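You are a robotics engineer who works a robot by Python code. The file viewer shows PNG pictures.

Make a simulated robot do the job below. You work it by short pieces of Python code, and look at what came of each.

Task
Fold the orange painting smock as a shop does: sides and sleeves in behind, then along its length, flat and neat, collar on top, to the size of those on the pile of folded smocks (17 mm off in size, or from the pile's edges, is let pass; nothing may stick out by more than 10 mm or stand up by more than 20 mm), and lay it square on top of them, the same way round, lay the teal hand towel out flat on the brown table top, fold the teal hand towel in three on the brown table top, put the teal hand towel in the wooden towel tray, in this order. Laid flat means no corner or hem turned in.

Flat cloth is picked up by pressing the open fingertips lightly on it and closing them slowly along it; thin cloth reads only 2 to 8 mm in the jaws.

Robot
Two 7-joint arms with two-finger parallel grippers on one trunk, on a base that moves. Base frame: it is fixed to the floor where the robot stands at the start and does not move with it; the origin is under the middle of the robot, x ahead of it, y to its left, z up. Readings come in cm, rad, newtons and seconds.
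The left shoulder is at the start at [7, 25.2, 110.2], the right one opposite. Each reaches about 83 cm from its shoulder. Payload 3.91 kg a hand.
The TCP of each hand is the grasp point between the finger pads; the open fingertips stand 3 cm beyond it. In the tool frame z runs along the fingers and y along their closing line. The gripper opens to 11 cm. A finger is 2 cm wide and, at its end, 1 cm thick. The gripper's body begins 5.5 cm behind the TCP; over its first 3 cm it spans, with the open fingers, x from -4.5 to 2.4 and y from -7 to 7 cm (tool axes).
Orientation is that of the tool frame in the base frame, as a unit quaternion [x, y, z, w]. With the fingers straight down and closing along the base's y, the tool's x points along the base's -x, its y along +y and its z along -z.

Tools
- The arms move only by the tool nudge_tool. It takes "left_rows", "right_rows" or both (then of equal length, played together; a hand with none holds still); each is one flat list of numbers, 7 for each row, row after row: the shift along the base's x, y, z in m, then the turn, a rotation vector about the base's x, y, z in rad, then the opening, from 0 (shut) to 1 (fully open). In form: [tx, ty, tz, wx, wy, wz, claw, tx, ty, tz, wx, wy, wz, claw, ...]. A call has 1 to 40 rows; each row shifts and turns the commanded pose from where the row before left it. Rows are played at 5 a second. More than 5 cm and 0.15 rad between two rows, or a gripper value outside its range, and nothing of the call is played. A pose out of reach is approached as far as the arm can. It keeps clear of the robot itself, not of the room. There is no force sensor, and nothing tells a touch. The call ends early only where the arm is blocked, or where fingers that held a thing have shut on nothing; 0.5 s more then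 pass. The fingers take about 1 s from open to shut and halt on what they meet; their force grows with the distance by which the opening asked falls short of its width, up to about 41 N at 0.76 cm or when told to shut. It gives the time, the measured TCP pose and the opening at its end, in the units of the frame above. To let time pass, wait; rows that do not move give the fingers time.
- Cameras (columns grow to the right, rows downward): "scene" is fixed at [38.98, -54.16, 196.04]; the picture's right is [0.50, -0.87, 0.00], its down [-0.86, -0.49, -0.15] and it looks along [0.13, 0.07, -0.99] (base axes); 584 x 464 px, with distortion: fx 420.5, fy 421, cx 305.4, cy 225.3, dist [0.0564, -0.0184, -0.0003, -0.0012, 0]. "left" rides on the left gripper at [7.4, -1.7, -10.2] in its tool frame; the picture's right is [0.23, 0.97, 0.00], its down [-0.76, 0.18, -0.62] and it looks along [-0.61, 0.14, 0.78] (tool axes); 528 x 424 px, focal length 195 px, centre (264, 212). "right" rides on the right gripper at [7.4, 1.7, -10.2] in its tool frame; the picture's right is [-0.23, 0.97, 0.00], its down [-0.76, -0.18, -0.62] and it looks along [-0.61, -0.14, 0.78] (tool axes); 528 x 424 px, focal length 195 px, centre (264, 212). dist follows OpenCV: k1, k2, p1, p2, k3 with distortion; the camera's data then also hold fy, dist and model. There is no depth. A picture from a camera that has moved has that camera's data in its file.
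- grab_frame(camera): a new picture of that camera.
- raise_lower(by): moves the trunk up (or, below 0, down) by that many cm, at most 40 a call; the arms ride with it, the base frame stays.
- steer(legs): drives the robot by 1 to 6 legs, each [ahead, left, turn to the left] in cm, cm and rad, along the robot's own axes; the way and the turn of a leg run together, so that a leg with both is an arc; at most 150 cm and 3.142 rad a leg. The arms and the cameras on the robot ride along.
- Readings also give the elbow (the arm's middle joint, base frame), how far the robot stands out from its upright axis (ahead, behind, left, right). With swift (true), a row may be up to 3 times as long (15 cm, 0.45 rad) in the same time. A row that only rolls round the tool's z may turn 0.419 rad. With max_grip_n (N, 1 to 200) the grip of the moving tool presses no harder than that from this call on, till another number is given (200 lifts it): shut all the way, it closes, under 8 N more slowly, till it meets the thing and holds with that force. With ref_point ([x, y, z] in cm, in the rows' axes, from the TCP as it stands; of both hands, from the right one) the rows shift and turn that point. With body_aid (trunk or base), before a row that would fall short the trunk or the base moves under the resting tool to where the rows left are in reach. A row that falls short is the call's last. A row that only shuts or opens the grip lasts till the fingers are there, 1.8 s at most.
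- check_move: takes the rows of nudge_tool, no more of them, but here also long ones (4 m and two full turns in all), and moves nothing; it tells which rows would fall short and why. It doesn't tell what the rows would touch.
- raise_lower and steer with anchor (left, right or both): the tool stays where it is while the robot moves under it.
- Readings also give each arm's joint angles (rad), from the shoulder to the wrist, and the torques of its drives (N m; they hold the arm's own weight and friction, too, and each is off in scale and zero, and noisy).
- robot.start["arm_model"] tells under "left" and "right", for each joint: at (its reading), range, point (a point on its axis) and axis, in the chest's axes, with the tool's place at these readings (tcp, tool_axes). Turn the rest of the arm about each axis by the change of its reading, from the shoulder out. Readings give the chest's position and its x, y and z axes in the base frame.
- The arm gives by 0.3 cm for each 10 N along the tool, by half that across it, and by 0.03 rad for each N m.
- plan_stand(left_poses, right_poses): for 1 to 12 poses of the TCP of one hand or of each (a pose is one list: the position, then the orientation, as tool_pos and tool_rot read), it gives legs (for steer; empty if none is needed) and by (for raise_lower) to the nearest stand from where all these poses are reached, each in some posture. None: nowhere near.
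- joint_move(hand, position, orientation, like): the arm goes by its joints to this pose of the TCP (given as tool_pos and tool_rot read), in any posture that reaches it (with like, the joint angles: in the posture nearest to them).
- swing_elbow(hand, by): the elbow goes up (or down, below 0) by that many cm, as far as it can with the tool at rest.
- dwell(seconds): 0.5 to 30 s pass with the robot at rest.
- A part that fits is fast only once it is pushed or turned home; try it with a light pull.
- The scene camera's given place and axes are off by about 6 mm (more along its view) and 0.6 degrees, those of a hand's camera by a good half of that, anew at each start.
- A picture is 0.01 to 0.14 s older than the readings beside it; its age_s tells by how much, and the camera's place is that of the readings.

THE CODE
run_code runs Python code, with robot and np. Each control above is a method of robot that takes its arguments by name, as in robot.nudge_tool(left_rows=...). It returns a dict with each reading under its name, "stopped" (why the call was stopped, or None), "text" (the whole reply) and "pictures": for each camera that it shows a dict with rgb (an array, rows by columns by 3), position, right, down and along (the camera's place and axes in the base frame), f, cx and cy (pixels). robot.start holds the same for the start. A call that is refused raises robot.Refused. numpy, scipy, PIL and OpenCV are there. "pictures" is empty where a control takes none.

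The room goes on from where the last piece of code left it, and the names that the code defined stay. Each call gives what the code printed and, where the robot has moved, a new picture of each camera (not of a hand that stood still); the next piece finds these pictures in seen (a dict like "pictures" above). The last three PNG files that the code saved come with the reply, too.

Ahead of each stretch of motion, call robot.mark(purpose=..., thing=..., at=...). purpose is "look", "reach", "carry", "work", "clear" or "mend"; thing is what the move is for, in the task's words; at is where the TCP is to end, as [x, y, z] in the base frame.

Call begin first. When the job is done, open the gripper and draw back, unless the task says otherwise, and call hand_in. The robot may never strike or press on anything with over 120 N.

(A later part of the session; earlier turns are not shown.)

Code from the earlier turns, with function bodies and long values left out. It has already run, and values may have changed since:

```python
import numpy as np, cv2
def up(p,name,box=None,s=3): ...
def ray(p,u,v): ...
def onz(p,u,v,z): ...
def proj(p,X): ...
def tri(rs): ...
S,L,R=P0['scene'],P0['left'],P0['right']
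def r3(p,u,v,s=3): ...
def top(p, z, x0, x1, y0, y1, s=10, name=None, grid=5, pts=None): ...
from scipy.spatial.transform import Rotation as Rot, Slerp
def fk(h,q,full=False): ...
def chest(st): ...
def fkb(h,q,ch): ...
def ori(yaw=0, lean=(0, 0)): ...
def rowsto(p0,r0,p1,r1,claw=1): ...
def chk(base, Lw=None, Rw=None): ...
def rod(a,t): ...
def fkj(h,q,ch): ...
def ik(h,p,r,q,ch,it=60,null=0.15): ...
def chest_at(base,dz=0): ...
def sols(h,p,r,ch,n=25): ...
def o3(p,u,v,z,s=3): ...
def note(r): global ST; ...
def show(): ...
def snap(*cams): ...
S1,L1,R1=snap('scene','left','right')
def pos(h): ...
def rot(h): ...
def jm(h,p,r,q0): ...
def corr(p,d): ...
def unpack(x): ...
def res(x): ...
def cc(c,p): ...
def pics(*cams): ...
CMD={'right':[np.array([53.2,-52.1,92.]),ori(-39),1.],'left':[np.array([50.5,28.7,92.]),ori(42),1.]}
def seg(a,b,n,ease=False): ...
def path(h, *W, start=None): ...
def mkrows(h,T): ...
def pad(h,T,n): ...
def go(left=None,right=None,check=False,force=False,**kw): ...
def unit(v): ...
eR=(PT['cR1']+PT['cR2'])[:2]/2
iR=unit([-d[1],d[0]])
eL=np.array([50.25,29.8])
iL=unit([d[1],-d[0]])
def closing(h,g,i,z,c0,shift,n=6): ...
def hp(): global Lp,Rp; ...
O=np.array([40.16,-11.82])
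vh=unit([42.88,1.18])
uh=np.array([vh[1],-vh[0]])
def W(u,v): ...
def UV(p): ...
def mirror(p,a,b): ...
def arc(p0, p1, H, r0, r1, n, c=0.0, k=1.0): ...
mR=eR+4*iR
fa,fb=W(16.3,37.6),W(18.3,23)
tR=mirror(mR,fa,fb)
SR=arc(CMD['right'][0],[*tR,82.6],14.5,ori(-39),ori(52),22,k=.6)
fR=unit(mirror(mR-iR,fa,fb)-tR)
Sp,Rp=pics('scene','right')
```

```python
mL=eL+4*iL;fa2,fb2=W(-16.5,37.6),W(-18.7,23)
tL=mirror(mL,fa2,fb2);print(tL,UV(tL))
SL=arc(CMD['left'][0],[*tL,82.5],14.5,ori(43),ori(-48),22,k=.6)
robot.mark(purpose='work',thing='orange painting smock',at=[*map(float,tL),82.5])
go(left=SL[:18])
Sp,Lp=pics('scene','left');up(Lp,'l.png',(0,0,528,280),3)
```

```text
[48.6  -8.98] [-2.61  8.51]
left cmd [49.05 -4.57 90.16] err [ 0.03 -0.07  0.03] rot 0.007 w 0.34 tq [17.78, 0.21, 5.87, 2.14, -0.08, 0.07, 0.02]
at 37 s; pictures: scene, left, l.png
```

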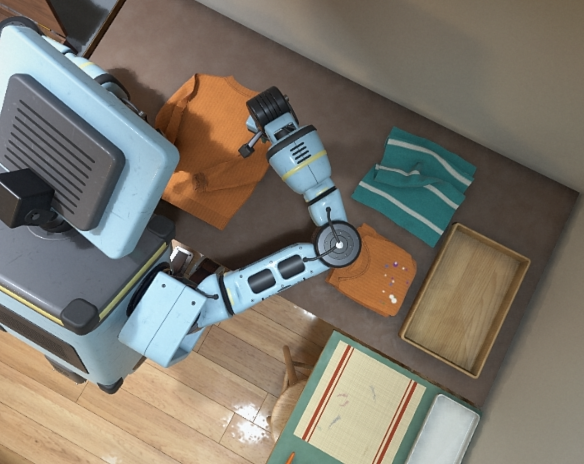

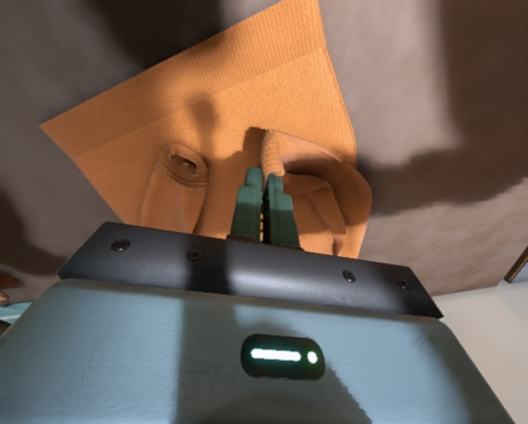

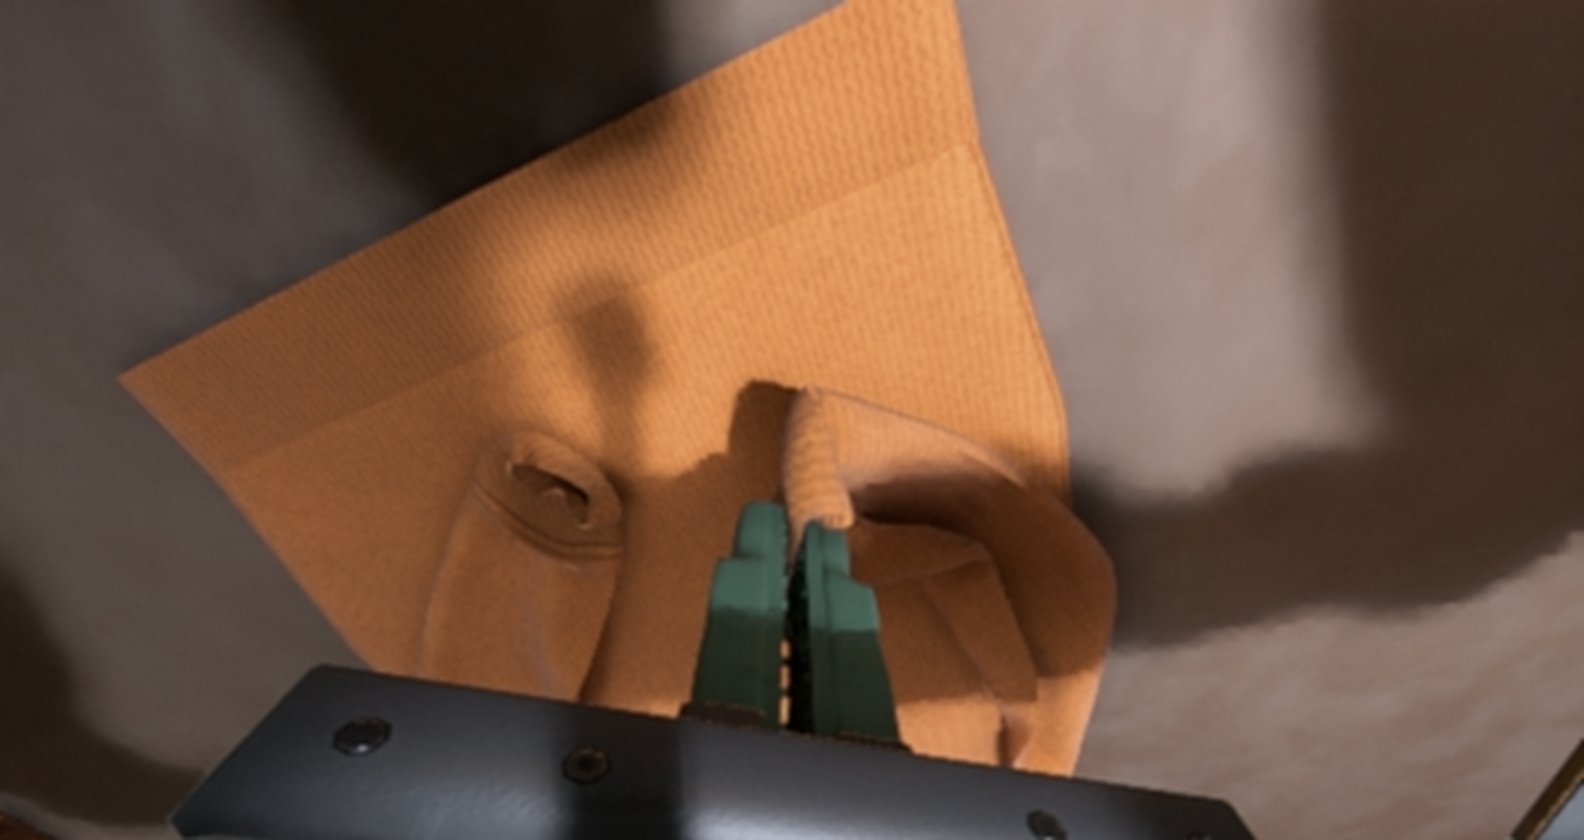

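```python
go(left=SL[18:])
Sp,Lp,Rp=pics('scene','left','right');up(Lp,'l.png',(0,0,528,320),3);up(Sp,'s.png',(120,50,320,240),6);up(Rp,'r.png',(200,0,528,260),4)
```

```text
left cmd [48.6  -8.98 82.5 ] err [ 0.02 -0.02 -0.01] rot 0.005 w 0.34 tq [17.36, 0.4, 5.54, 4.16, -0.07, 0.24, 0.04]
at 39 s; pictures: scene, left, l.png, s.png, r.png
```

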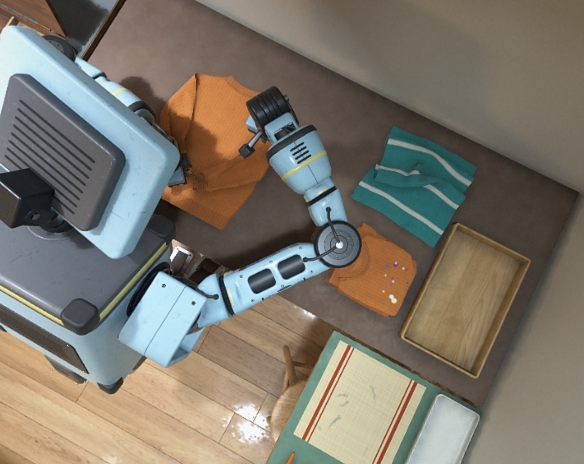

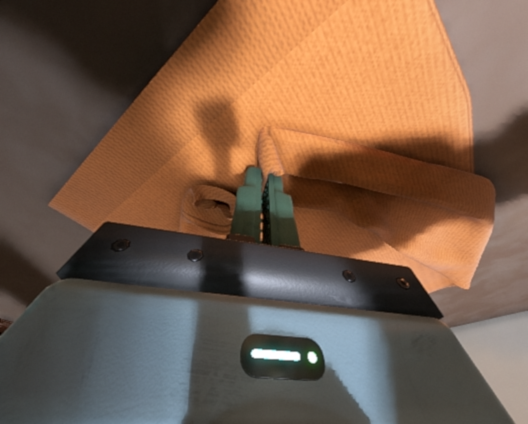

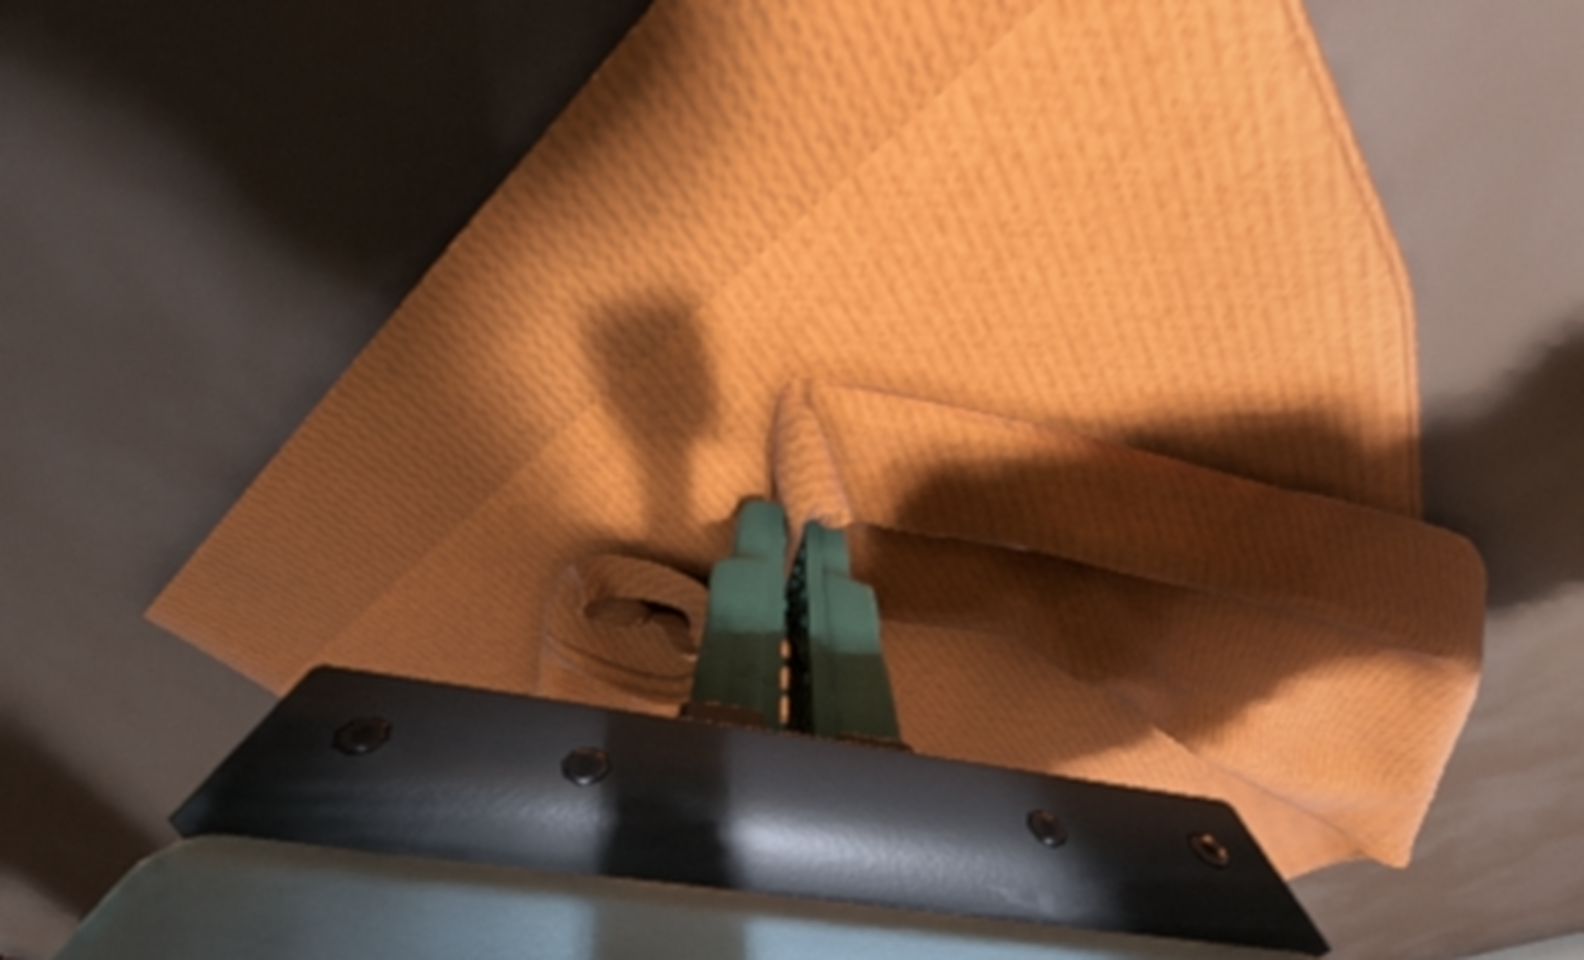

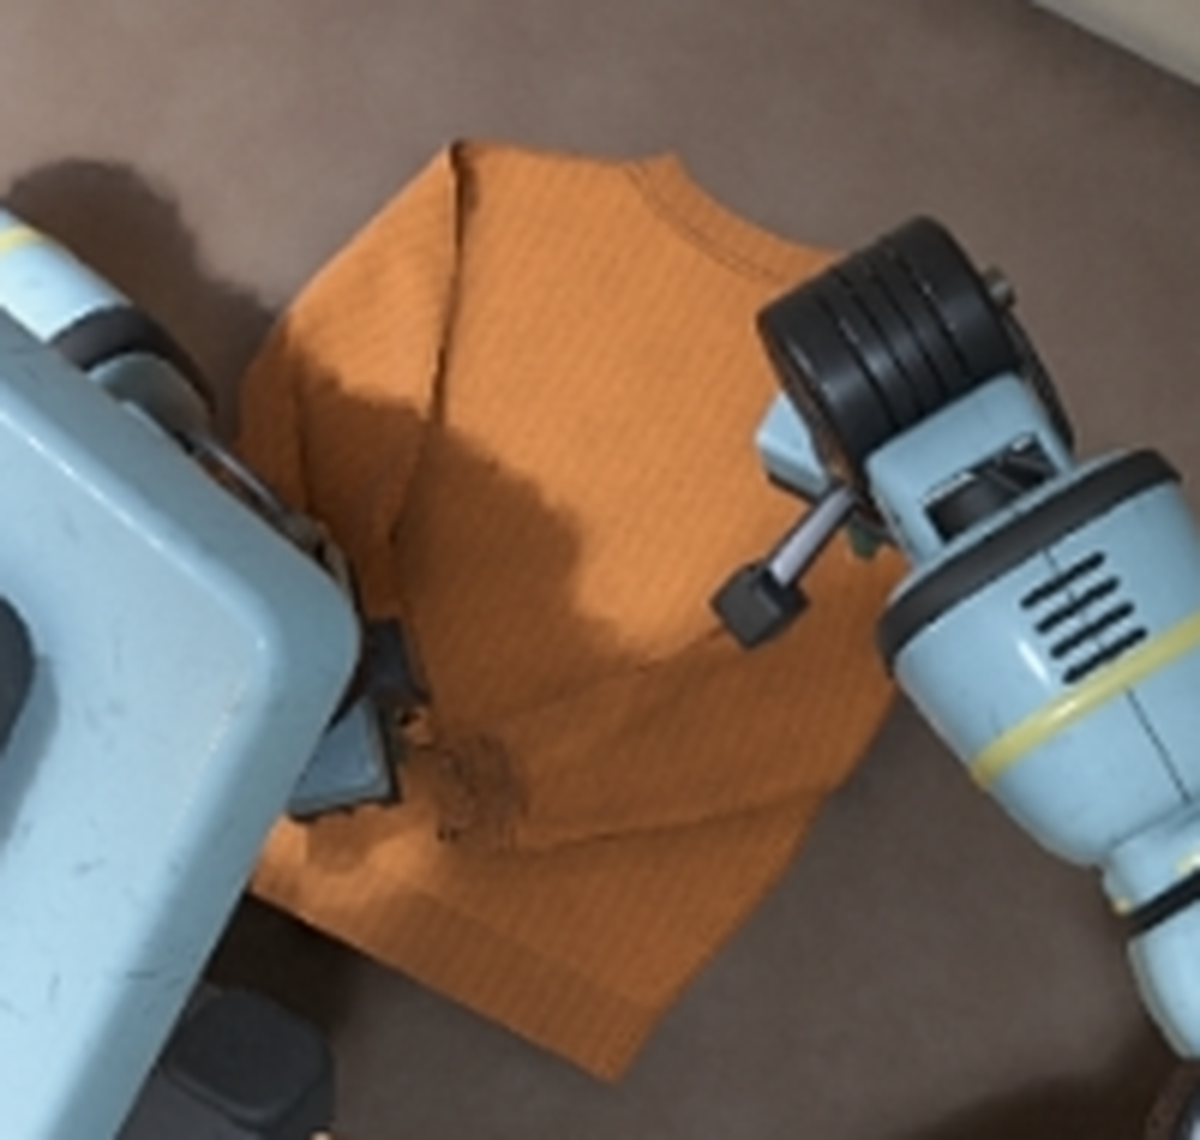

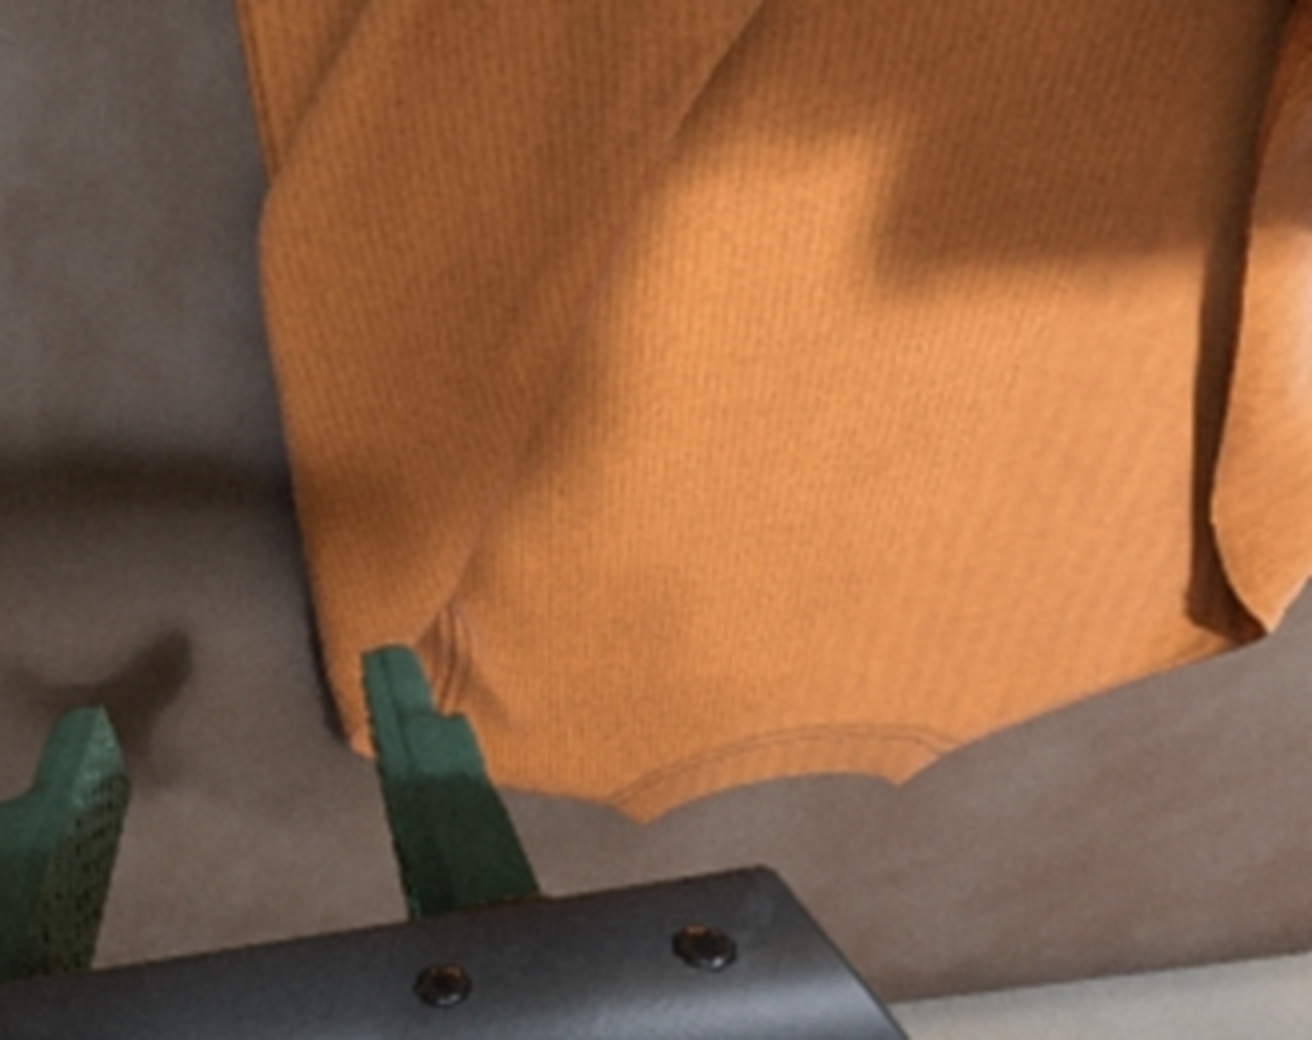

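```python
fL=unit(mirror(mL-iL,fa2,fb2)-tL);print(fL)
robot.mark(purpose='clear',thing='orange painting smock',at=[50,-16,93])
go(left=path('left',([*(tL+.8*fL),82.5],None,.25,2),([*(tL+3.2*fL),82.7],None,.25,3),([*(tL+3.8*fL),87],ori(-40),.35,2),([50,-16,93],ori(-5),.4,5)))
Sp,Lp,Rp=pics('scene','left','right')
def views(x0=34,x1=88,y0=-36,y1=14,z=78.8,s=18,cams='SLR'):
    for c,p in zip('SLR',(Sp,Lp,Rp)):
        if c in cams: top(p,z,x0,x1,y0,y1,s,c.lower()+'.png',grid=2 if s>=18 else 5)
views()
```

```text
[-0.84 -0.54]
left cmd [ 50. -16.  93.] err [ 0.07 -0.05  0.01] rot 0.005 w 4.44 tq [19.16, 0.57, 6.97, 1.59, 0.13, -0.03, -0.02]
at 42 s; pictures: scene, left, s.png, l.png, r.png
```

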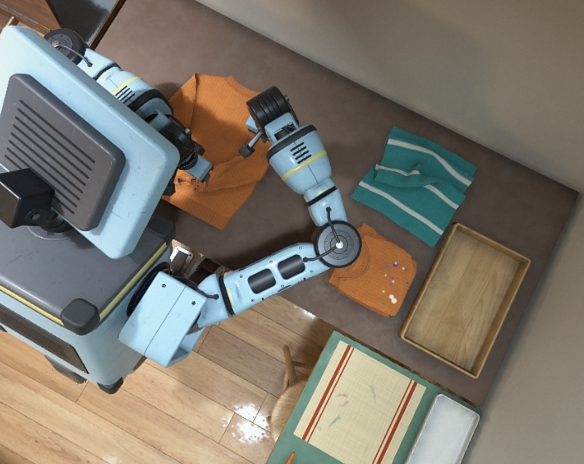

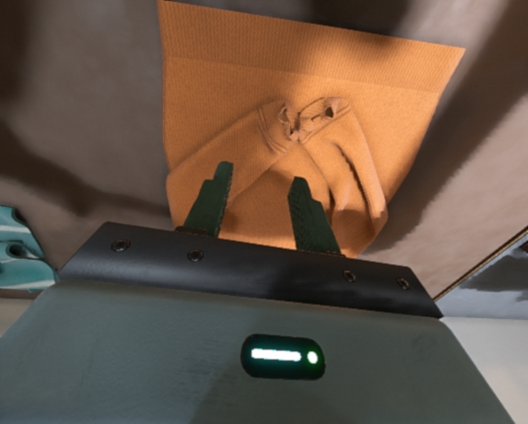

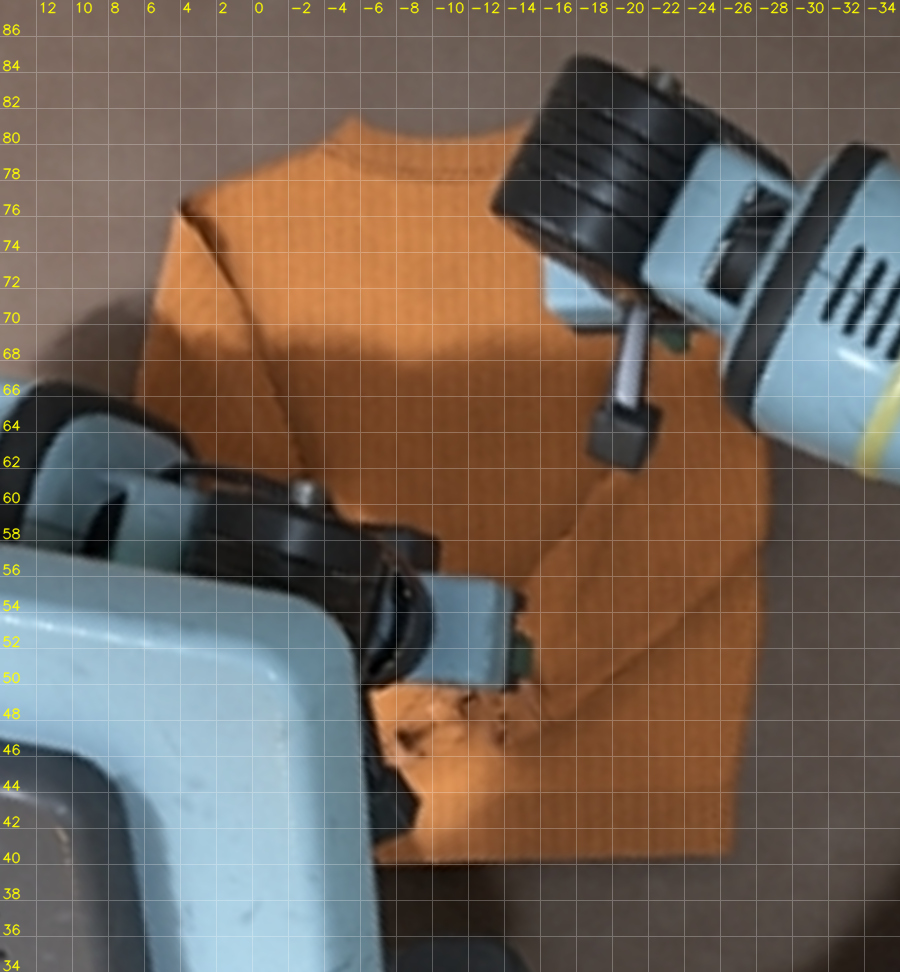

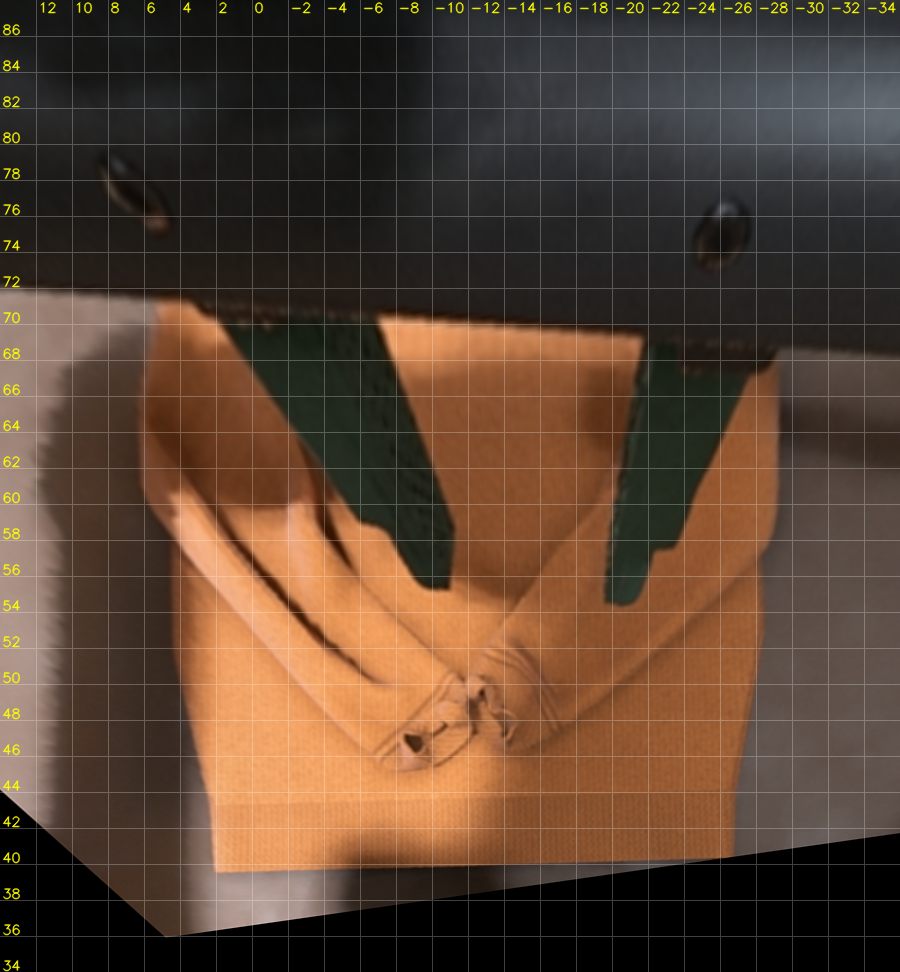

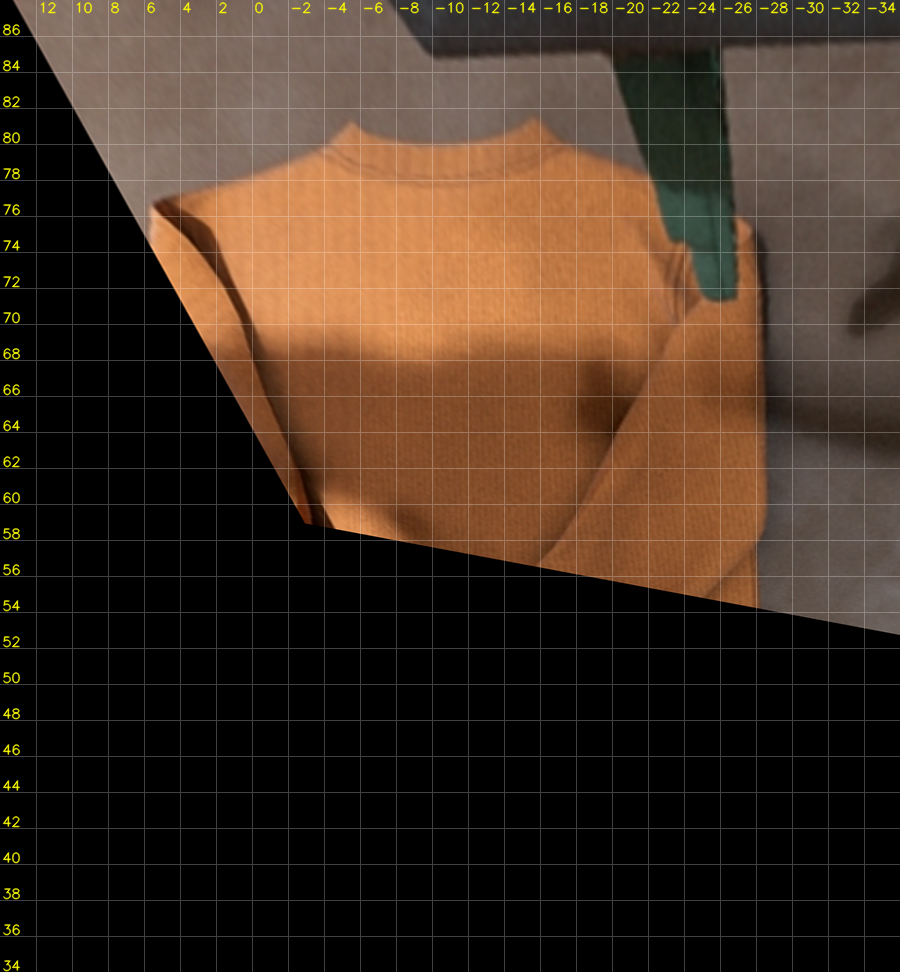

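```python
def omask(im):
    im=im.astype(float);r,g,b=im[...,0],im[...,1],im[...,2]
    return (r-b)/(r+g+b+1e-6)
def edges(p,z,x0,x1,y0,y1,xs,th=.2,s=20):
    m=cv2.GaussianBlur(omask(top(p,z,x0,x1,y0,y1,s,grid=0)),(0,0),1.5)>th
    for x in xs:
        row=m[int((x1-x)*s)];d=np.flatnonzero(np.diff(row.astype(int)))
        print('x',x,np.round(y1-(d+1)/s,2))
def edgesx(p,z,x0,x1,y0,y1,ys,th=.2,s=20):
    m=cv2.GaussianBlur(omask(top(p,z,x0,x1,y0,y1,s,grid=0)),(0,0),1.5)>th
    for y in ys:
        row=m[:,int((y1-y)*s)];d=np.flatnonzero(np.diff(row.astype(int)))
        print('y',y,np.round(x1-(d+1)/s,2))
print('L');edges(Lp,78.3,34,88,-36,14,[41,43.5,48,52,55]);edges(Lp,78.9,34,88,-36,14,[60,64,67])
print('S');edges(Sp,78.3,34,88,-36,14,[41,43.5,48,52,55]);edges(Sp,78.9,34,88,-36,14,[60,68,72,75])
print('R');edges(Rp,78.9,34,88,-36,14,[60,64,67,70,73,75]);edges(Rp,78.3,34,88,-36,14,[80.5,81,81.3])
Sc=cc('scene',S)
print('pile');edgesx(Sc,81.5,38,66,-82,-56,[-61,-63,-66,-69,-72,-75,-77]);edges(Sc,81.5,38,66,-81,-56,[45,48,52,56,59])
top(Sc,81.5,38,66,-84,-54,34,'p1.png',grid=2);top(cc('right',R1),81.5,38,66,-84,-54,34,'p2.png',grid=2);
```

```text
L
x 41 [  6.3    4.7    2.4  -26.95]
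x 43.5 [  2.7  -27.05]
x 48 [ 10.65   9.4    3.95 -27.8 ]
x 52 [  5.1  -28.55]
x 55 [ 10.15   9.25   5.3    1.65   1.45 -19.85 -21.45 -28.65]
x 60 [ 10.05   7.75   7.05  -5.45 -10.55 -20.2  -24.25 -29.15]
x 64 [  9.7   -2.45  -9.05 -20.95 -26.05 -29.45]
x 67 [  6.3   -0.45  -7.8  -21.55 -27.4  -29.15]
S
x 41 [ -6.8 -26.6]
x 43.5 [ -8.6 -26.8]
x 48 [ -6.25 -27.45]
x 52 [-15.35 -28.25]
x 55 [-14.55 -28.45]
x 60 [ -4.1  -28.95]
x 68 [  6.45 -20.05 -21.95 -25.85]
x 72 [  5. -16.]
x 75 [  4.35 -15.45]
R
x 60 [ -2.45 -28.6 ]
x 64 [ -0.2  -28.55 -33.85 -34.95 -35.35 -35.55]
x 67 [  1.45 -28.6 ]
x 70 [  3.15 -28.6 ]
x 73 [  4.8  -24.5  -26.95 -28.35]
x 75 [  5.3  -23.05 -26.9  -27.95]
x 80.5 [ -4.25  -7.75 -12.1  -17.2 ]
x 81 [ -4.7   -6.05 -14.   -16.55]
x 81.3 [ -5.    -5.5  -14.55 -16.2 ]
pile
y -61 [61.7  42.35]
y -63 [61.5 41.9]
y -66 [61.  41.8]
y -69 [60.85 41.75]
y -72 [60.65 52.1  51.65 41.85]
y -75 [60.25 42.05]
y -77 [59.3  48.05 46.2  42.15]
x 45 [-58.5 -79.4]
x 48 [-58.65 -73.4  -73.9  -75.55 -77.15 -79.45]
x 52 [-58.65 -71.9  -72.25 -79.05]
x 56 [-58.75 -72.4  -73.75 -75.1  -75.85 -79.  ]
x 59 [-59.15 -77.55]
at 42 s; pictures: p1.png, p2.png
```

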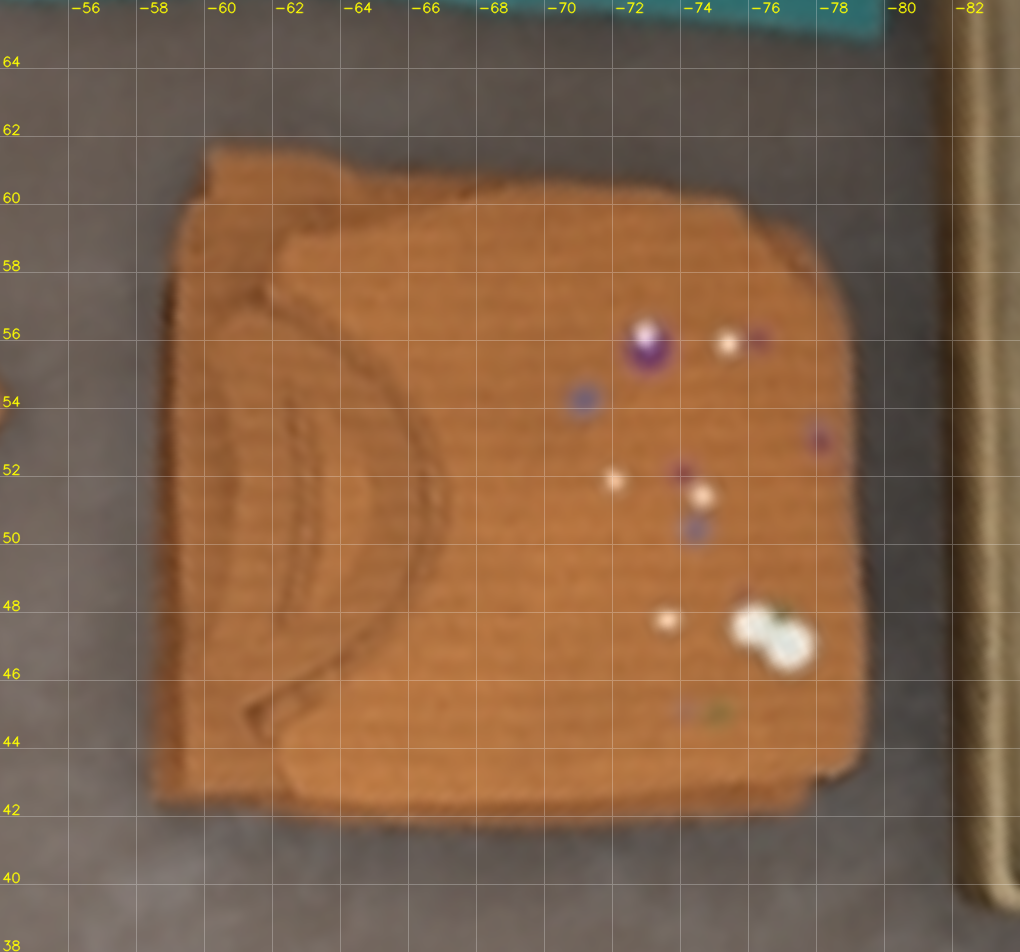

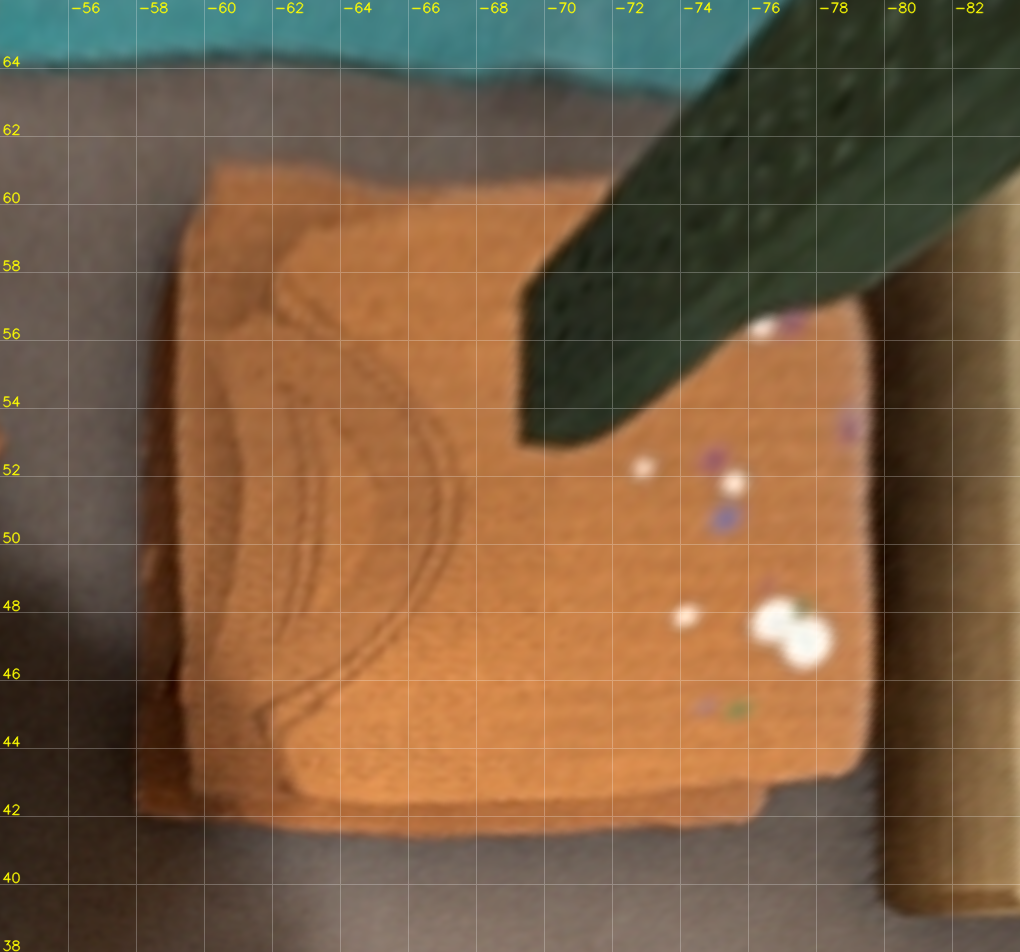

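```python
O=np.array([40.1,-12.15]);vh=unit([1,.042]);uh=np.array([vh[1],-vh[0]]);YW=2.4
def tip(xy,z,r): return np.array([xy[0],xy[1],z])-3*r.apply([0,0,1])
def tipof(h): return pos(h)+3*rot(h).apply([0,0,1])
def sori(lean_u,yaw=0,lean_v=0):
    # hand closing across the smock, body leaning toward +u by lean_u degrees
    return Rot.from_rotvec(np.radians(lean_v)*np.r_[-uh,0])*Rot.from_rotvec(np.radians(lean_u)*np.r_[vh,0])*ori(YW+yaw)
print(-sori(20).apply([0,0,1]),-sori(0,0,20).apply([0,0,1]))
C0=.34;w0=C0*11
G={'left':dict(u=12.4,v=3.5,l=3,t=6.6),'right':dict(u=14.8,v=31.5,l=5,t=4.4)}
T={}
for h,g in G.items():
    r=sori(g['l']);xy=W(g['u']+w0/2,g['v'])
    T[h]=path(h,(tip(xy,83,r),r,C0,5),(tip(xy,79.6,r),r,C0,3))
robot.mark(purpose='reach',thing='orange painting smock',at=[float(x) for x in T['right'][-1][0]])
go(**T);hp()
```

```text
[ 0.01 -0.34  0.94] [0.34 0.01 0.94]
left cmd [ 44.2  -26.42  82.6 ] err [0.1  0.01 0.05] rot 0.004 w 3.84 tq [16.01, -1.0, 6.53, 3.99, 0.07, 0.0, 0.07]
right cmd [ 72.28 -27.74  82.59] err [0.06 0.04 0.09] rot 0.006 w 3.67 tq [19.63, 0.77, 8.07, 1.14, 0.13, 0.0, -0.01]
at 45 s; pictures: scene, right, left, l.png, r.png
```

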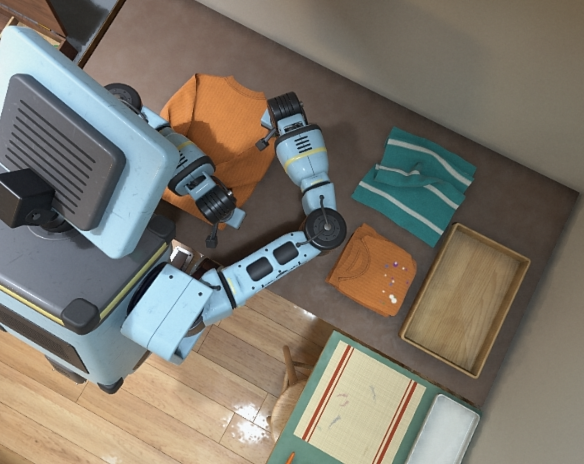

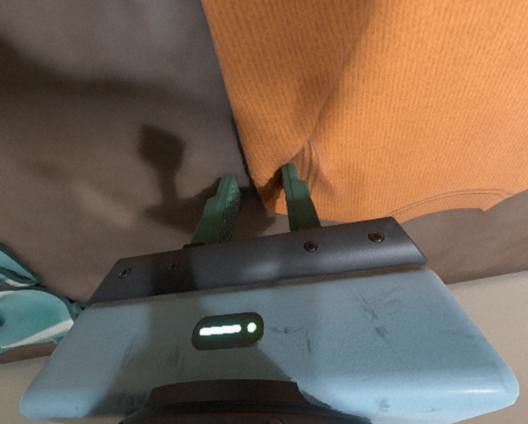

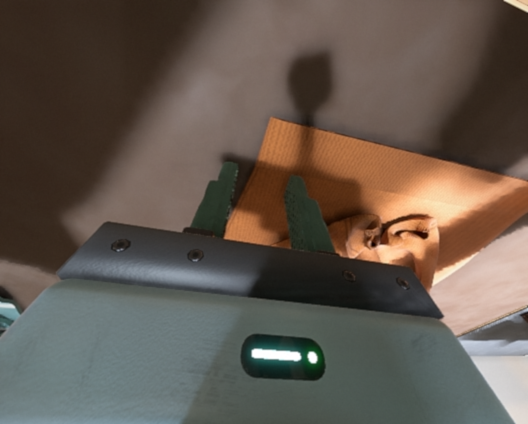

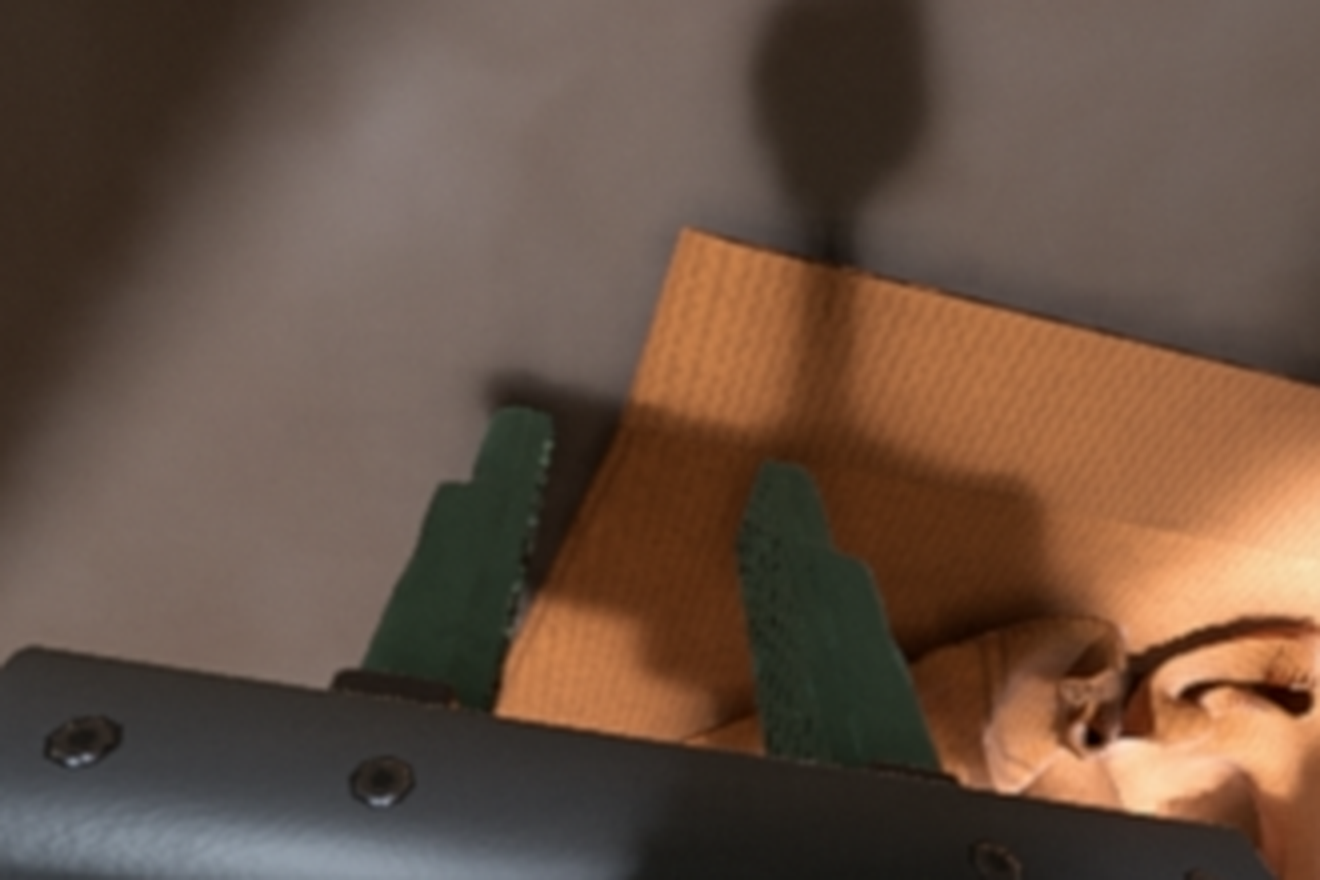

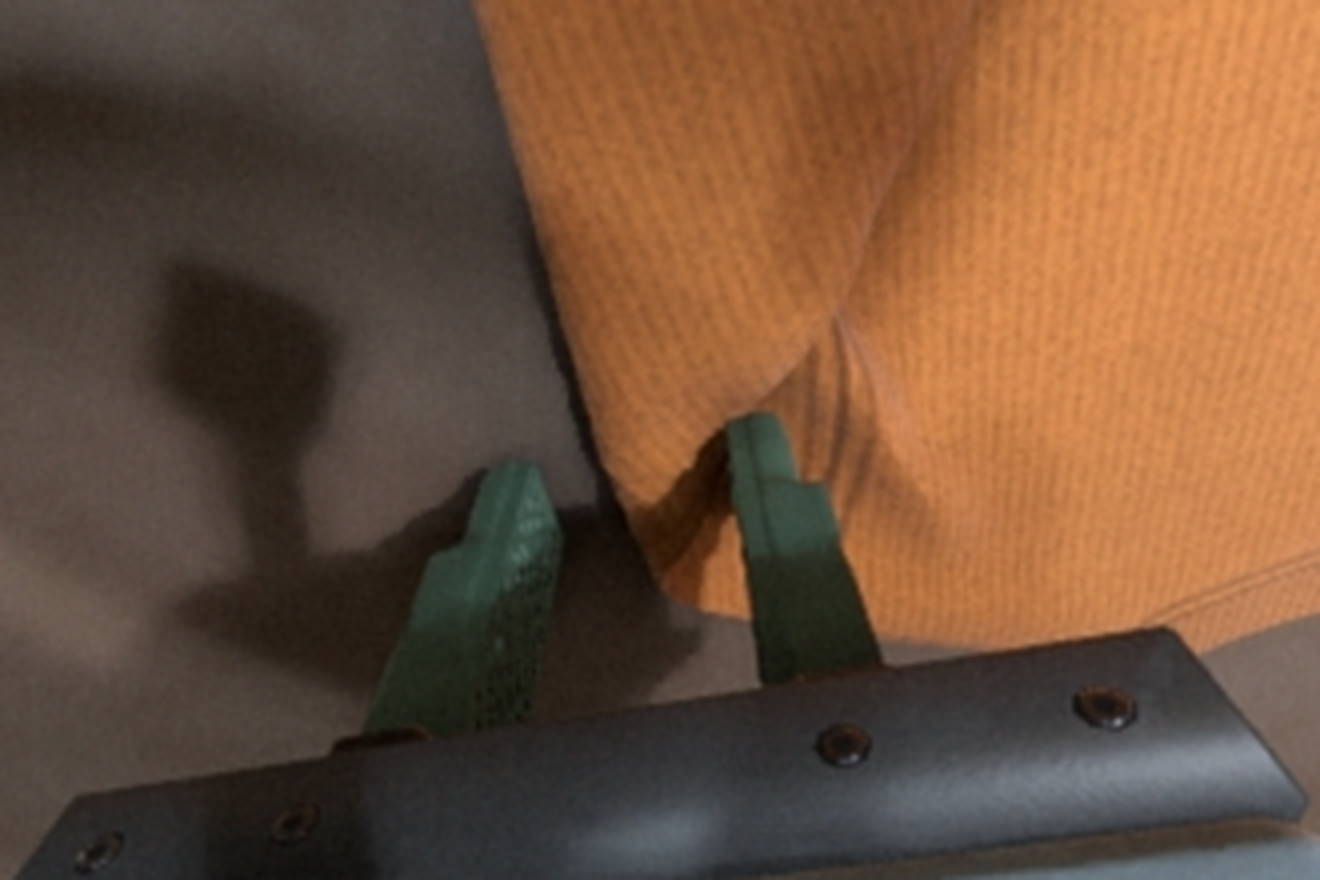

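```python
G['right']['v']=31.0
Z={'left':78.2,'right':78.5}
def touch(Z,sg=1,n=2):
    go(**{h:path(h,(tip(W(sg*(g['u']+w0/2),g['v']),Z[h],CMD[h][1]),None,None,n)) for h,g in G.items()})
touch(Z)
```

```text
left cmd [ 44.2  -26.42  81.2 ] err [0.09 0.04 0.03] rot 0.005 w 3.84 tq [16.07, -1.57, 6.24, 3.47, 0.07, 0.08, -0.07]
right cmd [ 71.78 -27.77  81.49] err [0.19 0.05 0.32] rot 0.008 w 3.67 tq [16.48, 0.26, 6.38, 1.63, 0.29, -0.11, 0.05]
at 45 s; pictures: scene, right, left
```

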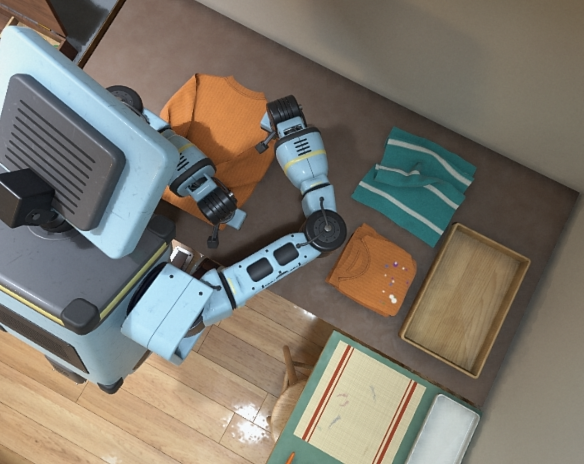

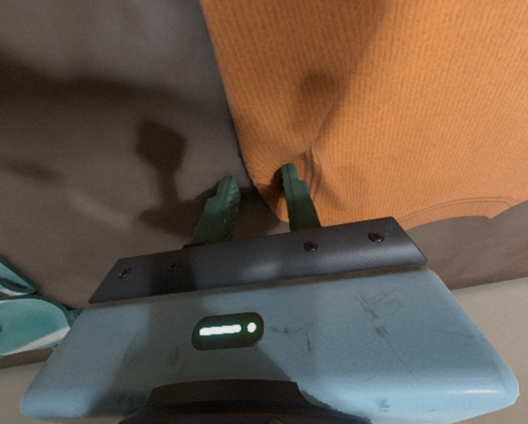

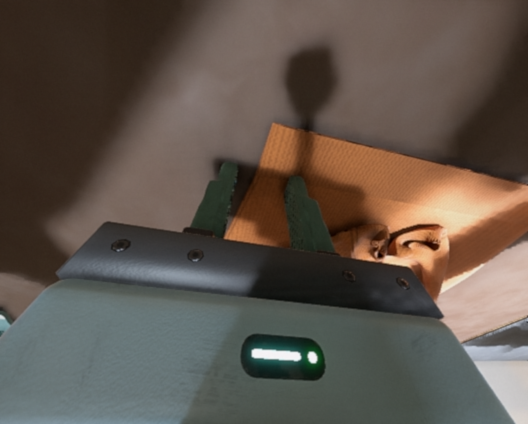

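```python
def settle(h,want=.22,step=.3,mx=4):
    for i in range(mx):
        e=pos(h)[2]-CMD[h][0][2]
        if e>.13: return e
        go(**{h:path(h,(CMD[h][0]-[0,0,step],None,None,1))})
    return pos(h)[2]-CMD[h][0][2]
print(settle('left'),tipof('left'),tipof('right'))
```

```text
left cmd [ 44.2  -26.42  80.9 ] err [0.09 0.04 0.32] rot 0.005 w 3.83 tq [12.98, -0.78, 4.04, 3.04, -0.14, 0.39, 0.05]
0.3241113957362671 [ 44.29 -26.23  78.22] [ 71.98 -27.46  78.82]
at 46 s; pictures: scene
```

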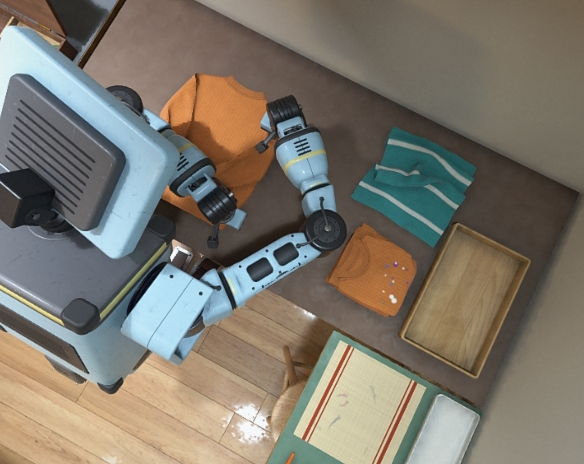

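```python
def pinch(h,inward,wend=.4,n=4,k=1.0,dz=0.05):
    p,r,c=CMD[h];y=r.apply([0,1,0]);y=y*np.sign(y[:2]@np.array(inward))
    return path(h,(p+y*k*(c-.13)*5.5+[0,0,dz],None,.13,n),(p+y*k*(c*11-wend)/2+[0,0,dz],None,0.,1))
robot.mark(purpose='work',thing='orange painting smock',at=[*map(float,W(4.4,31)),82.5])
go(left=pinch('left',-uh,.35),right=pinch('right',-uh,.6))
hp();print(UV(tipof('left')),UV(tipof('right')))
```

```text
left cmd [ 44.13 -24.73  81.03] err [ 0.07 -0.03  0.22] rot 0.007 w 0.45 tq [14.72, -0.65, 4.86, 3.47, 0.16, -0.05, 0.02]
right cmd [ 71.72 -26.2   81.68] err [ 0.08 -0.06  0.19] rot 0.004 w 0.48 tq [17.97, -0.46, 7.22, 1.71, 0.04, 0.08, 0.06]
[12.63  3.57] [15.16 31.07]
at 47 s; pictures: scene, right, left, l.png, r.png
```

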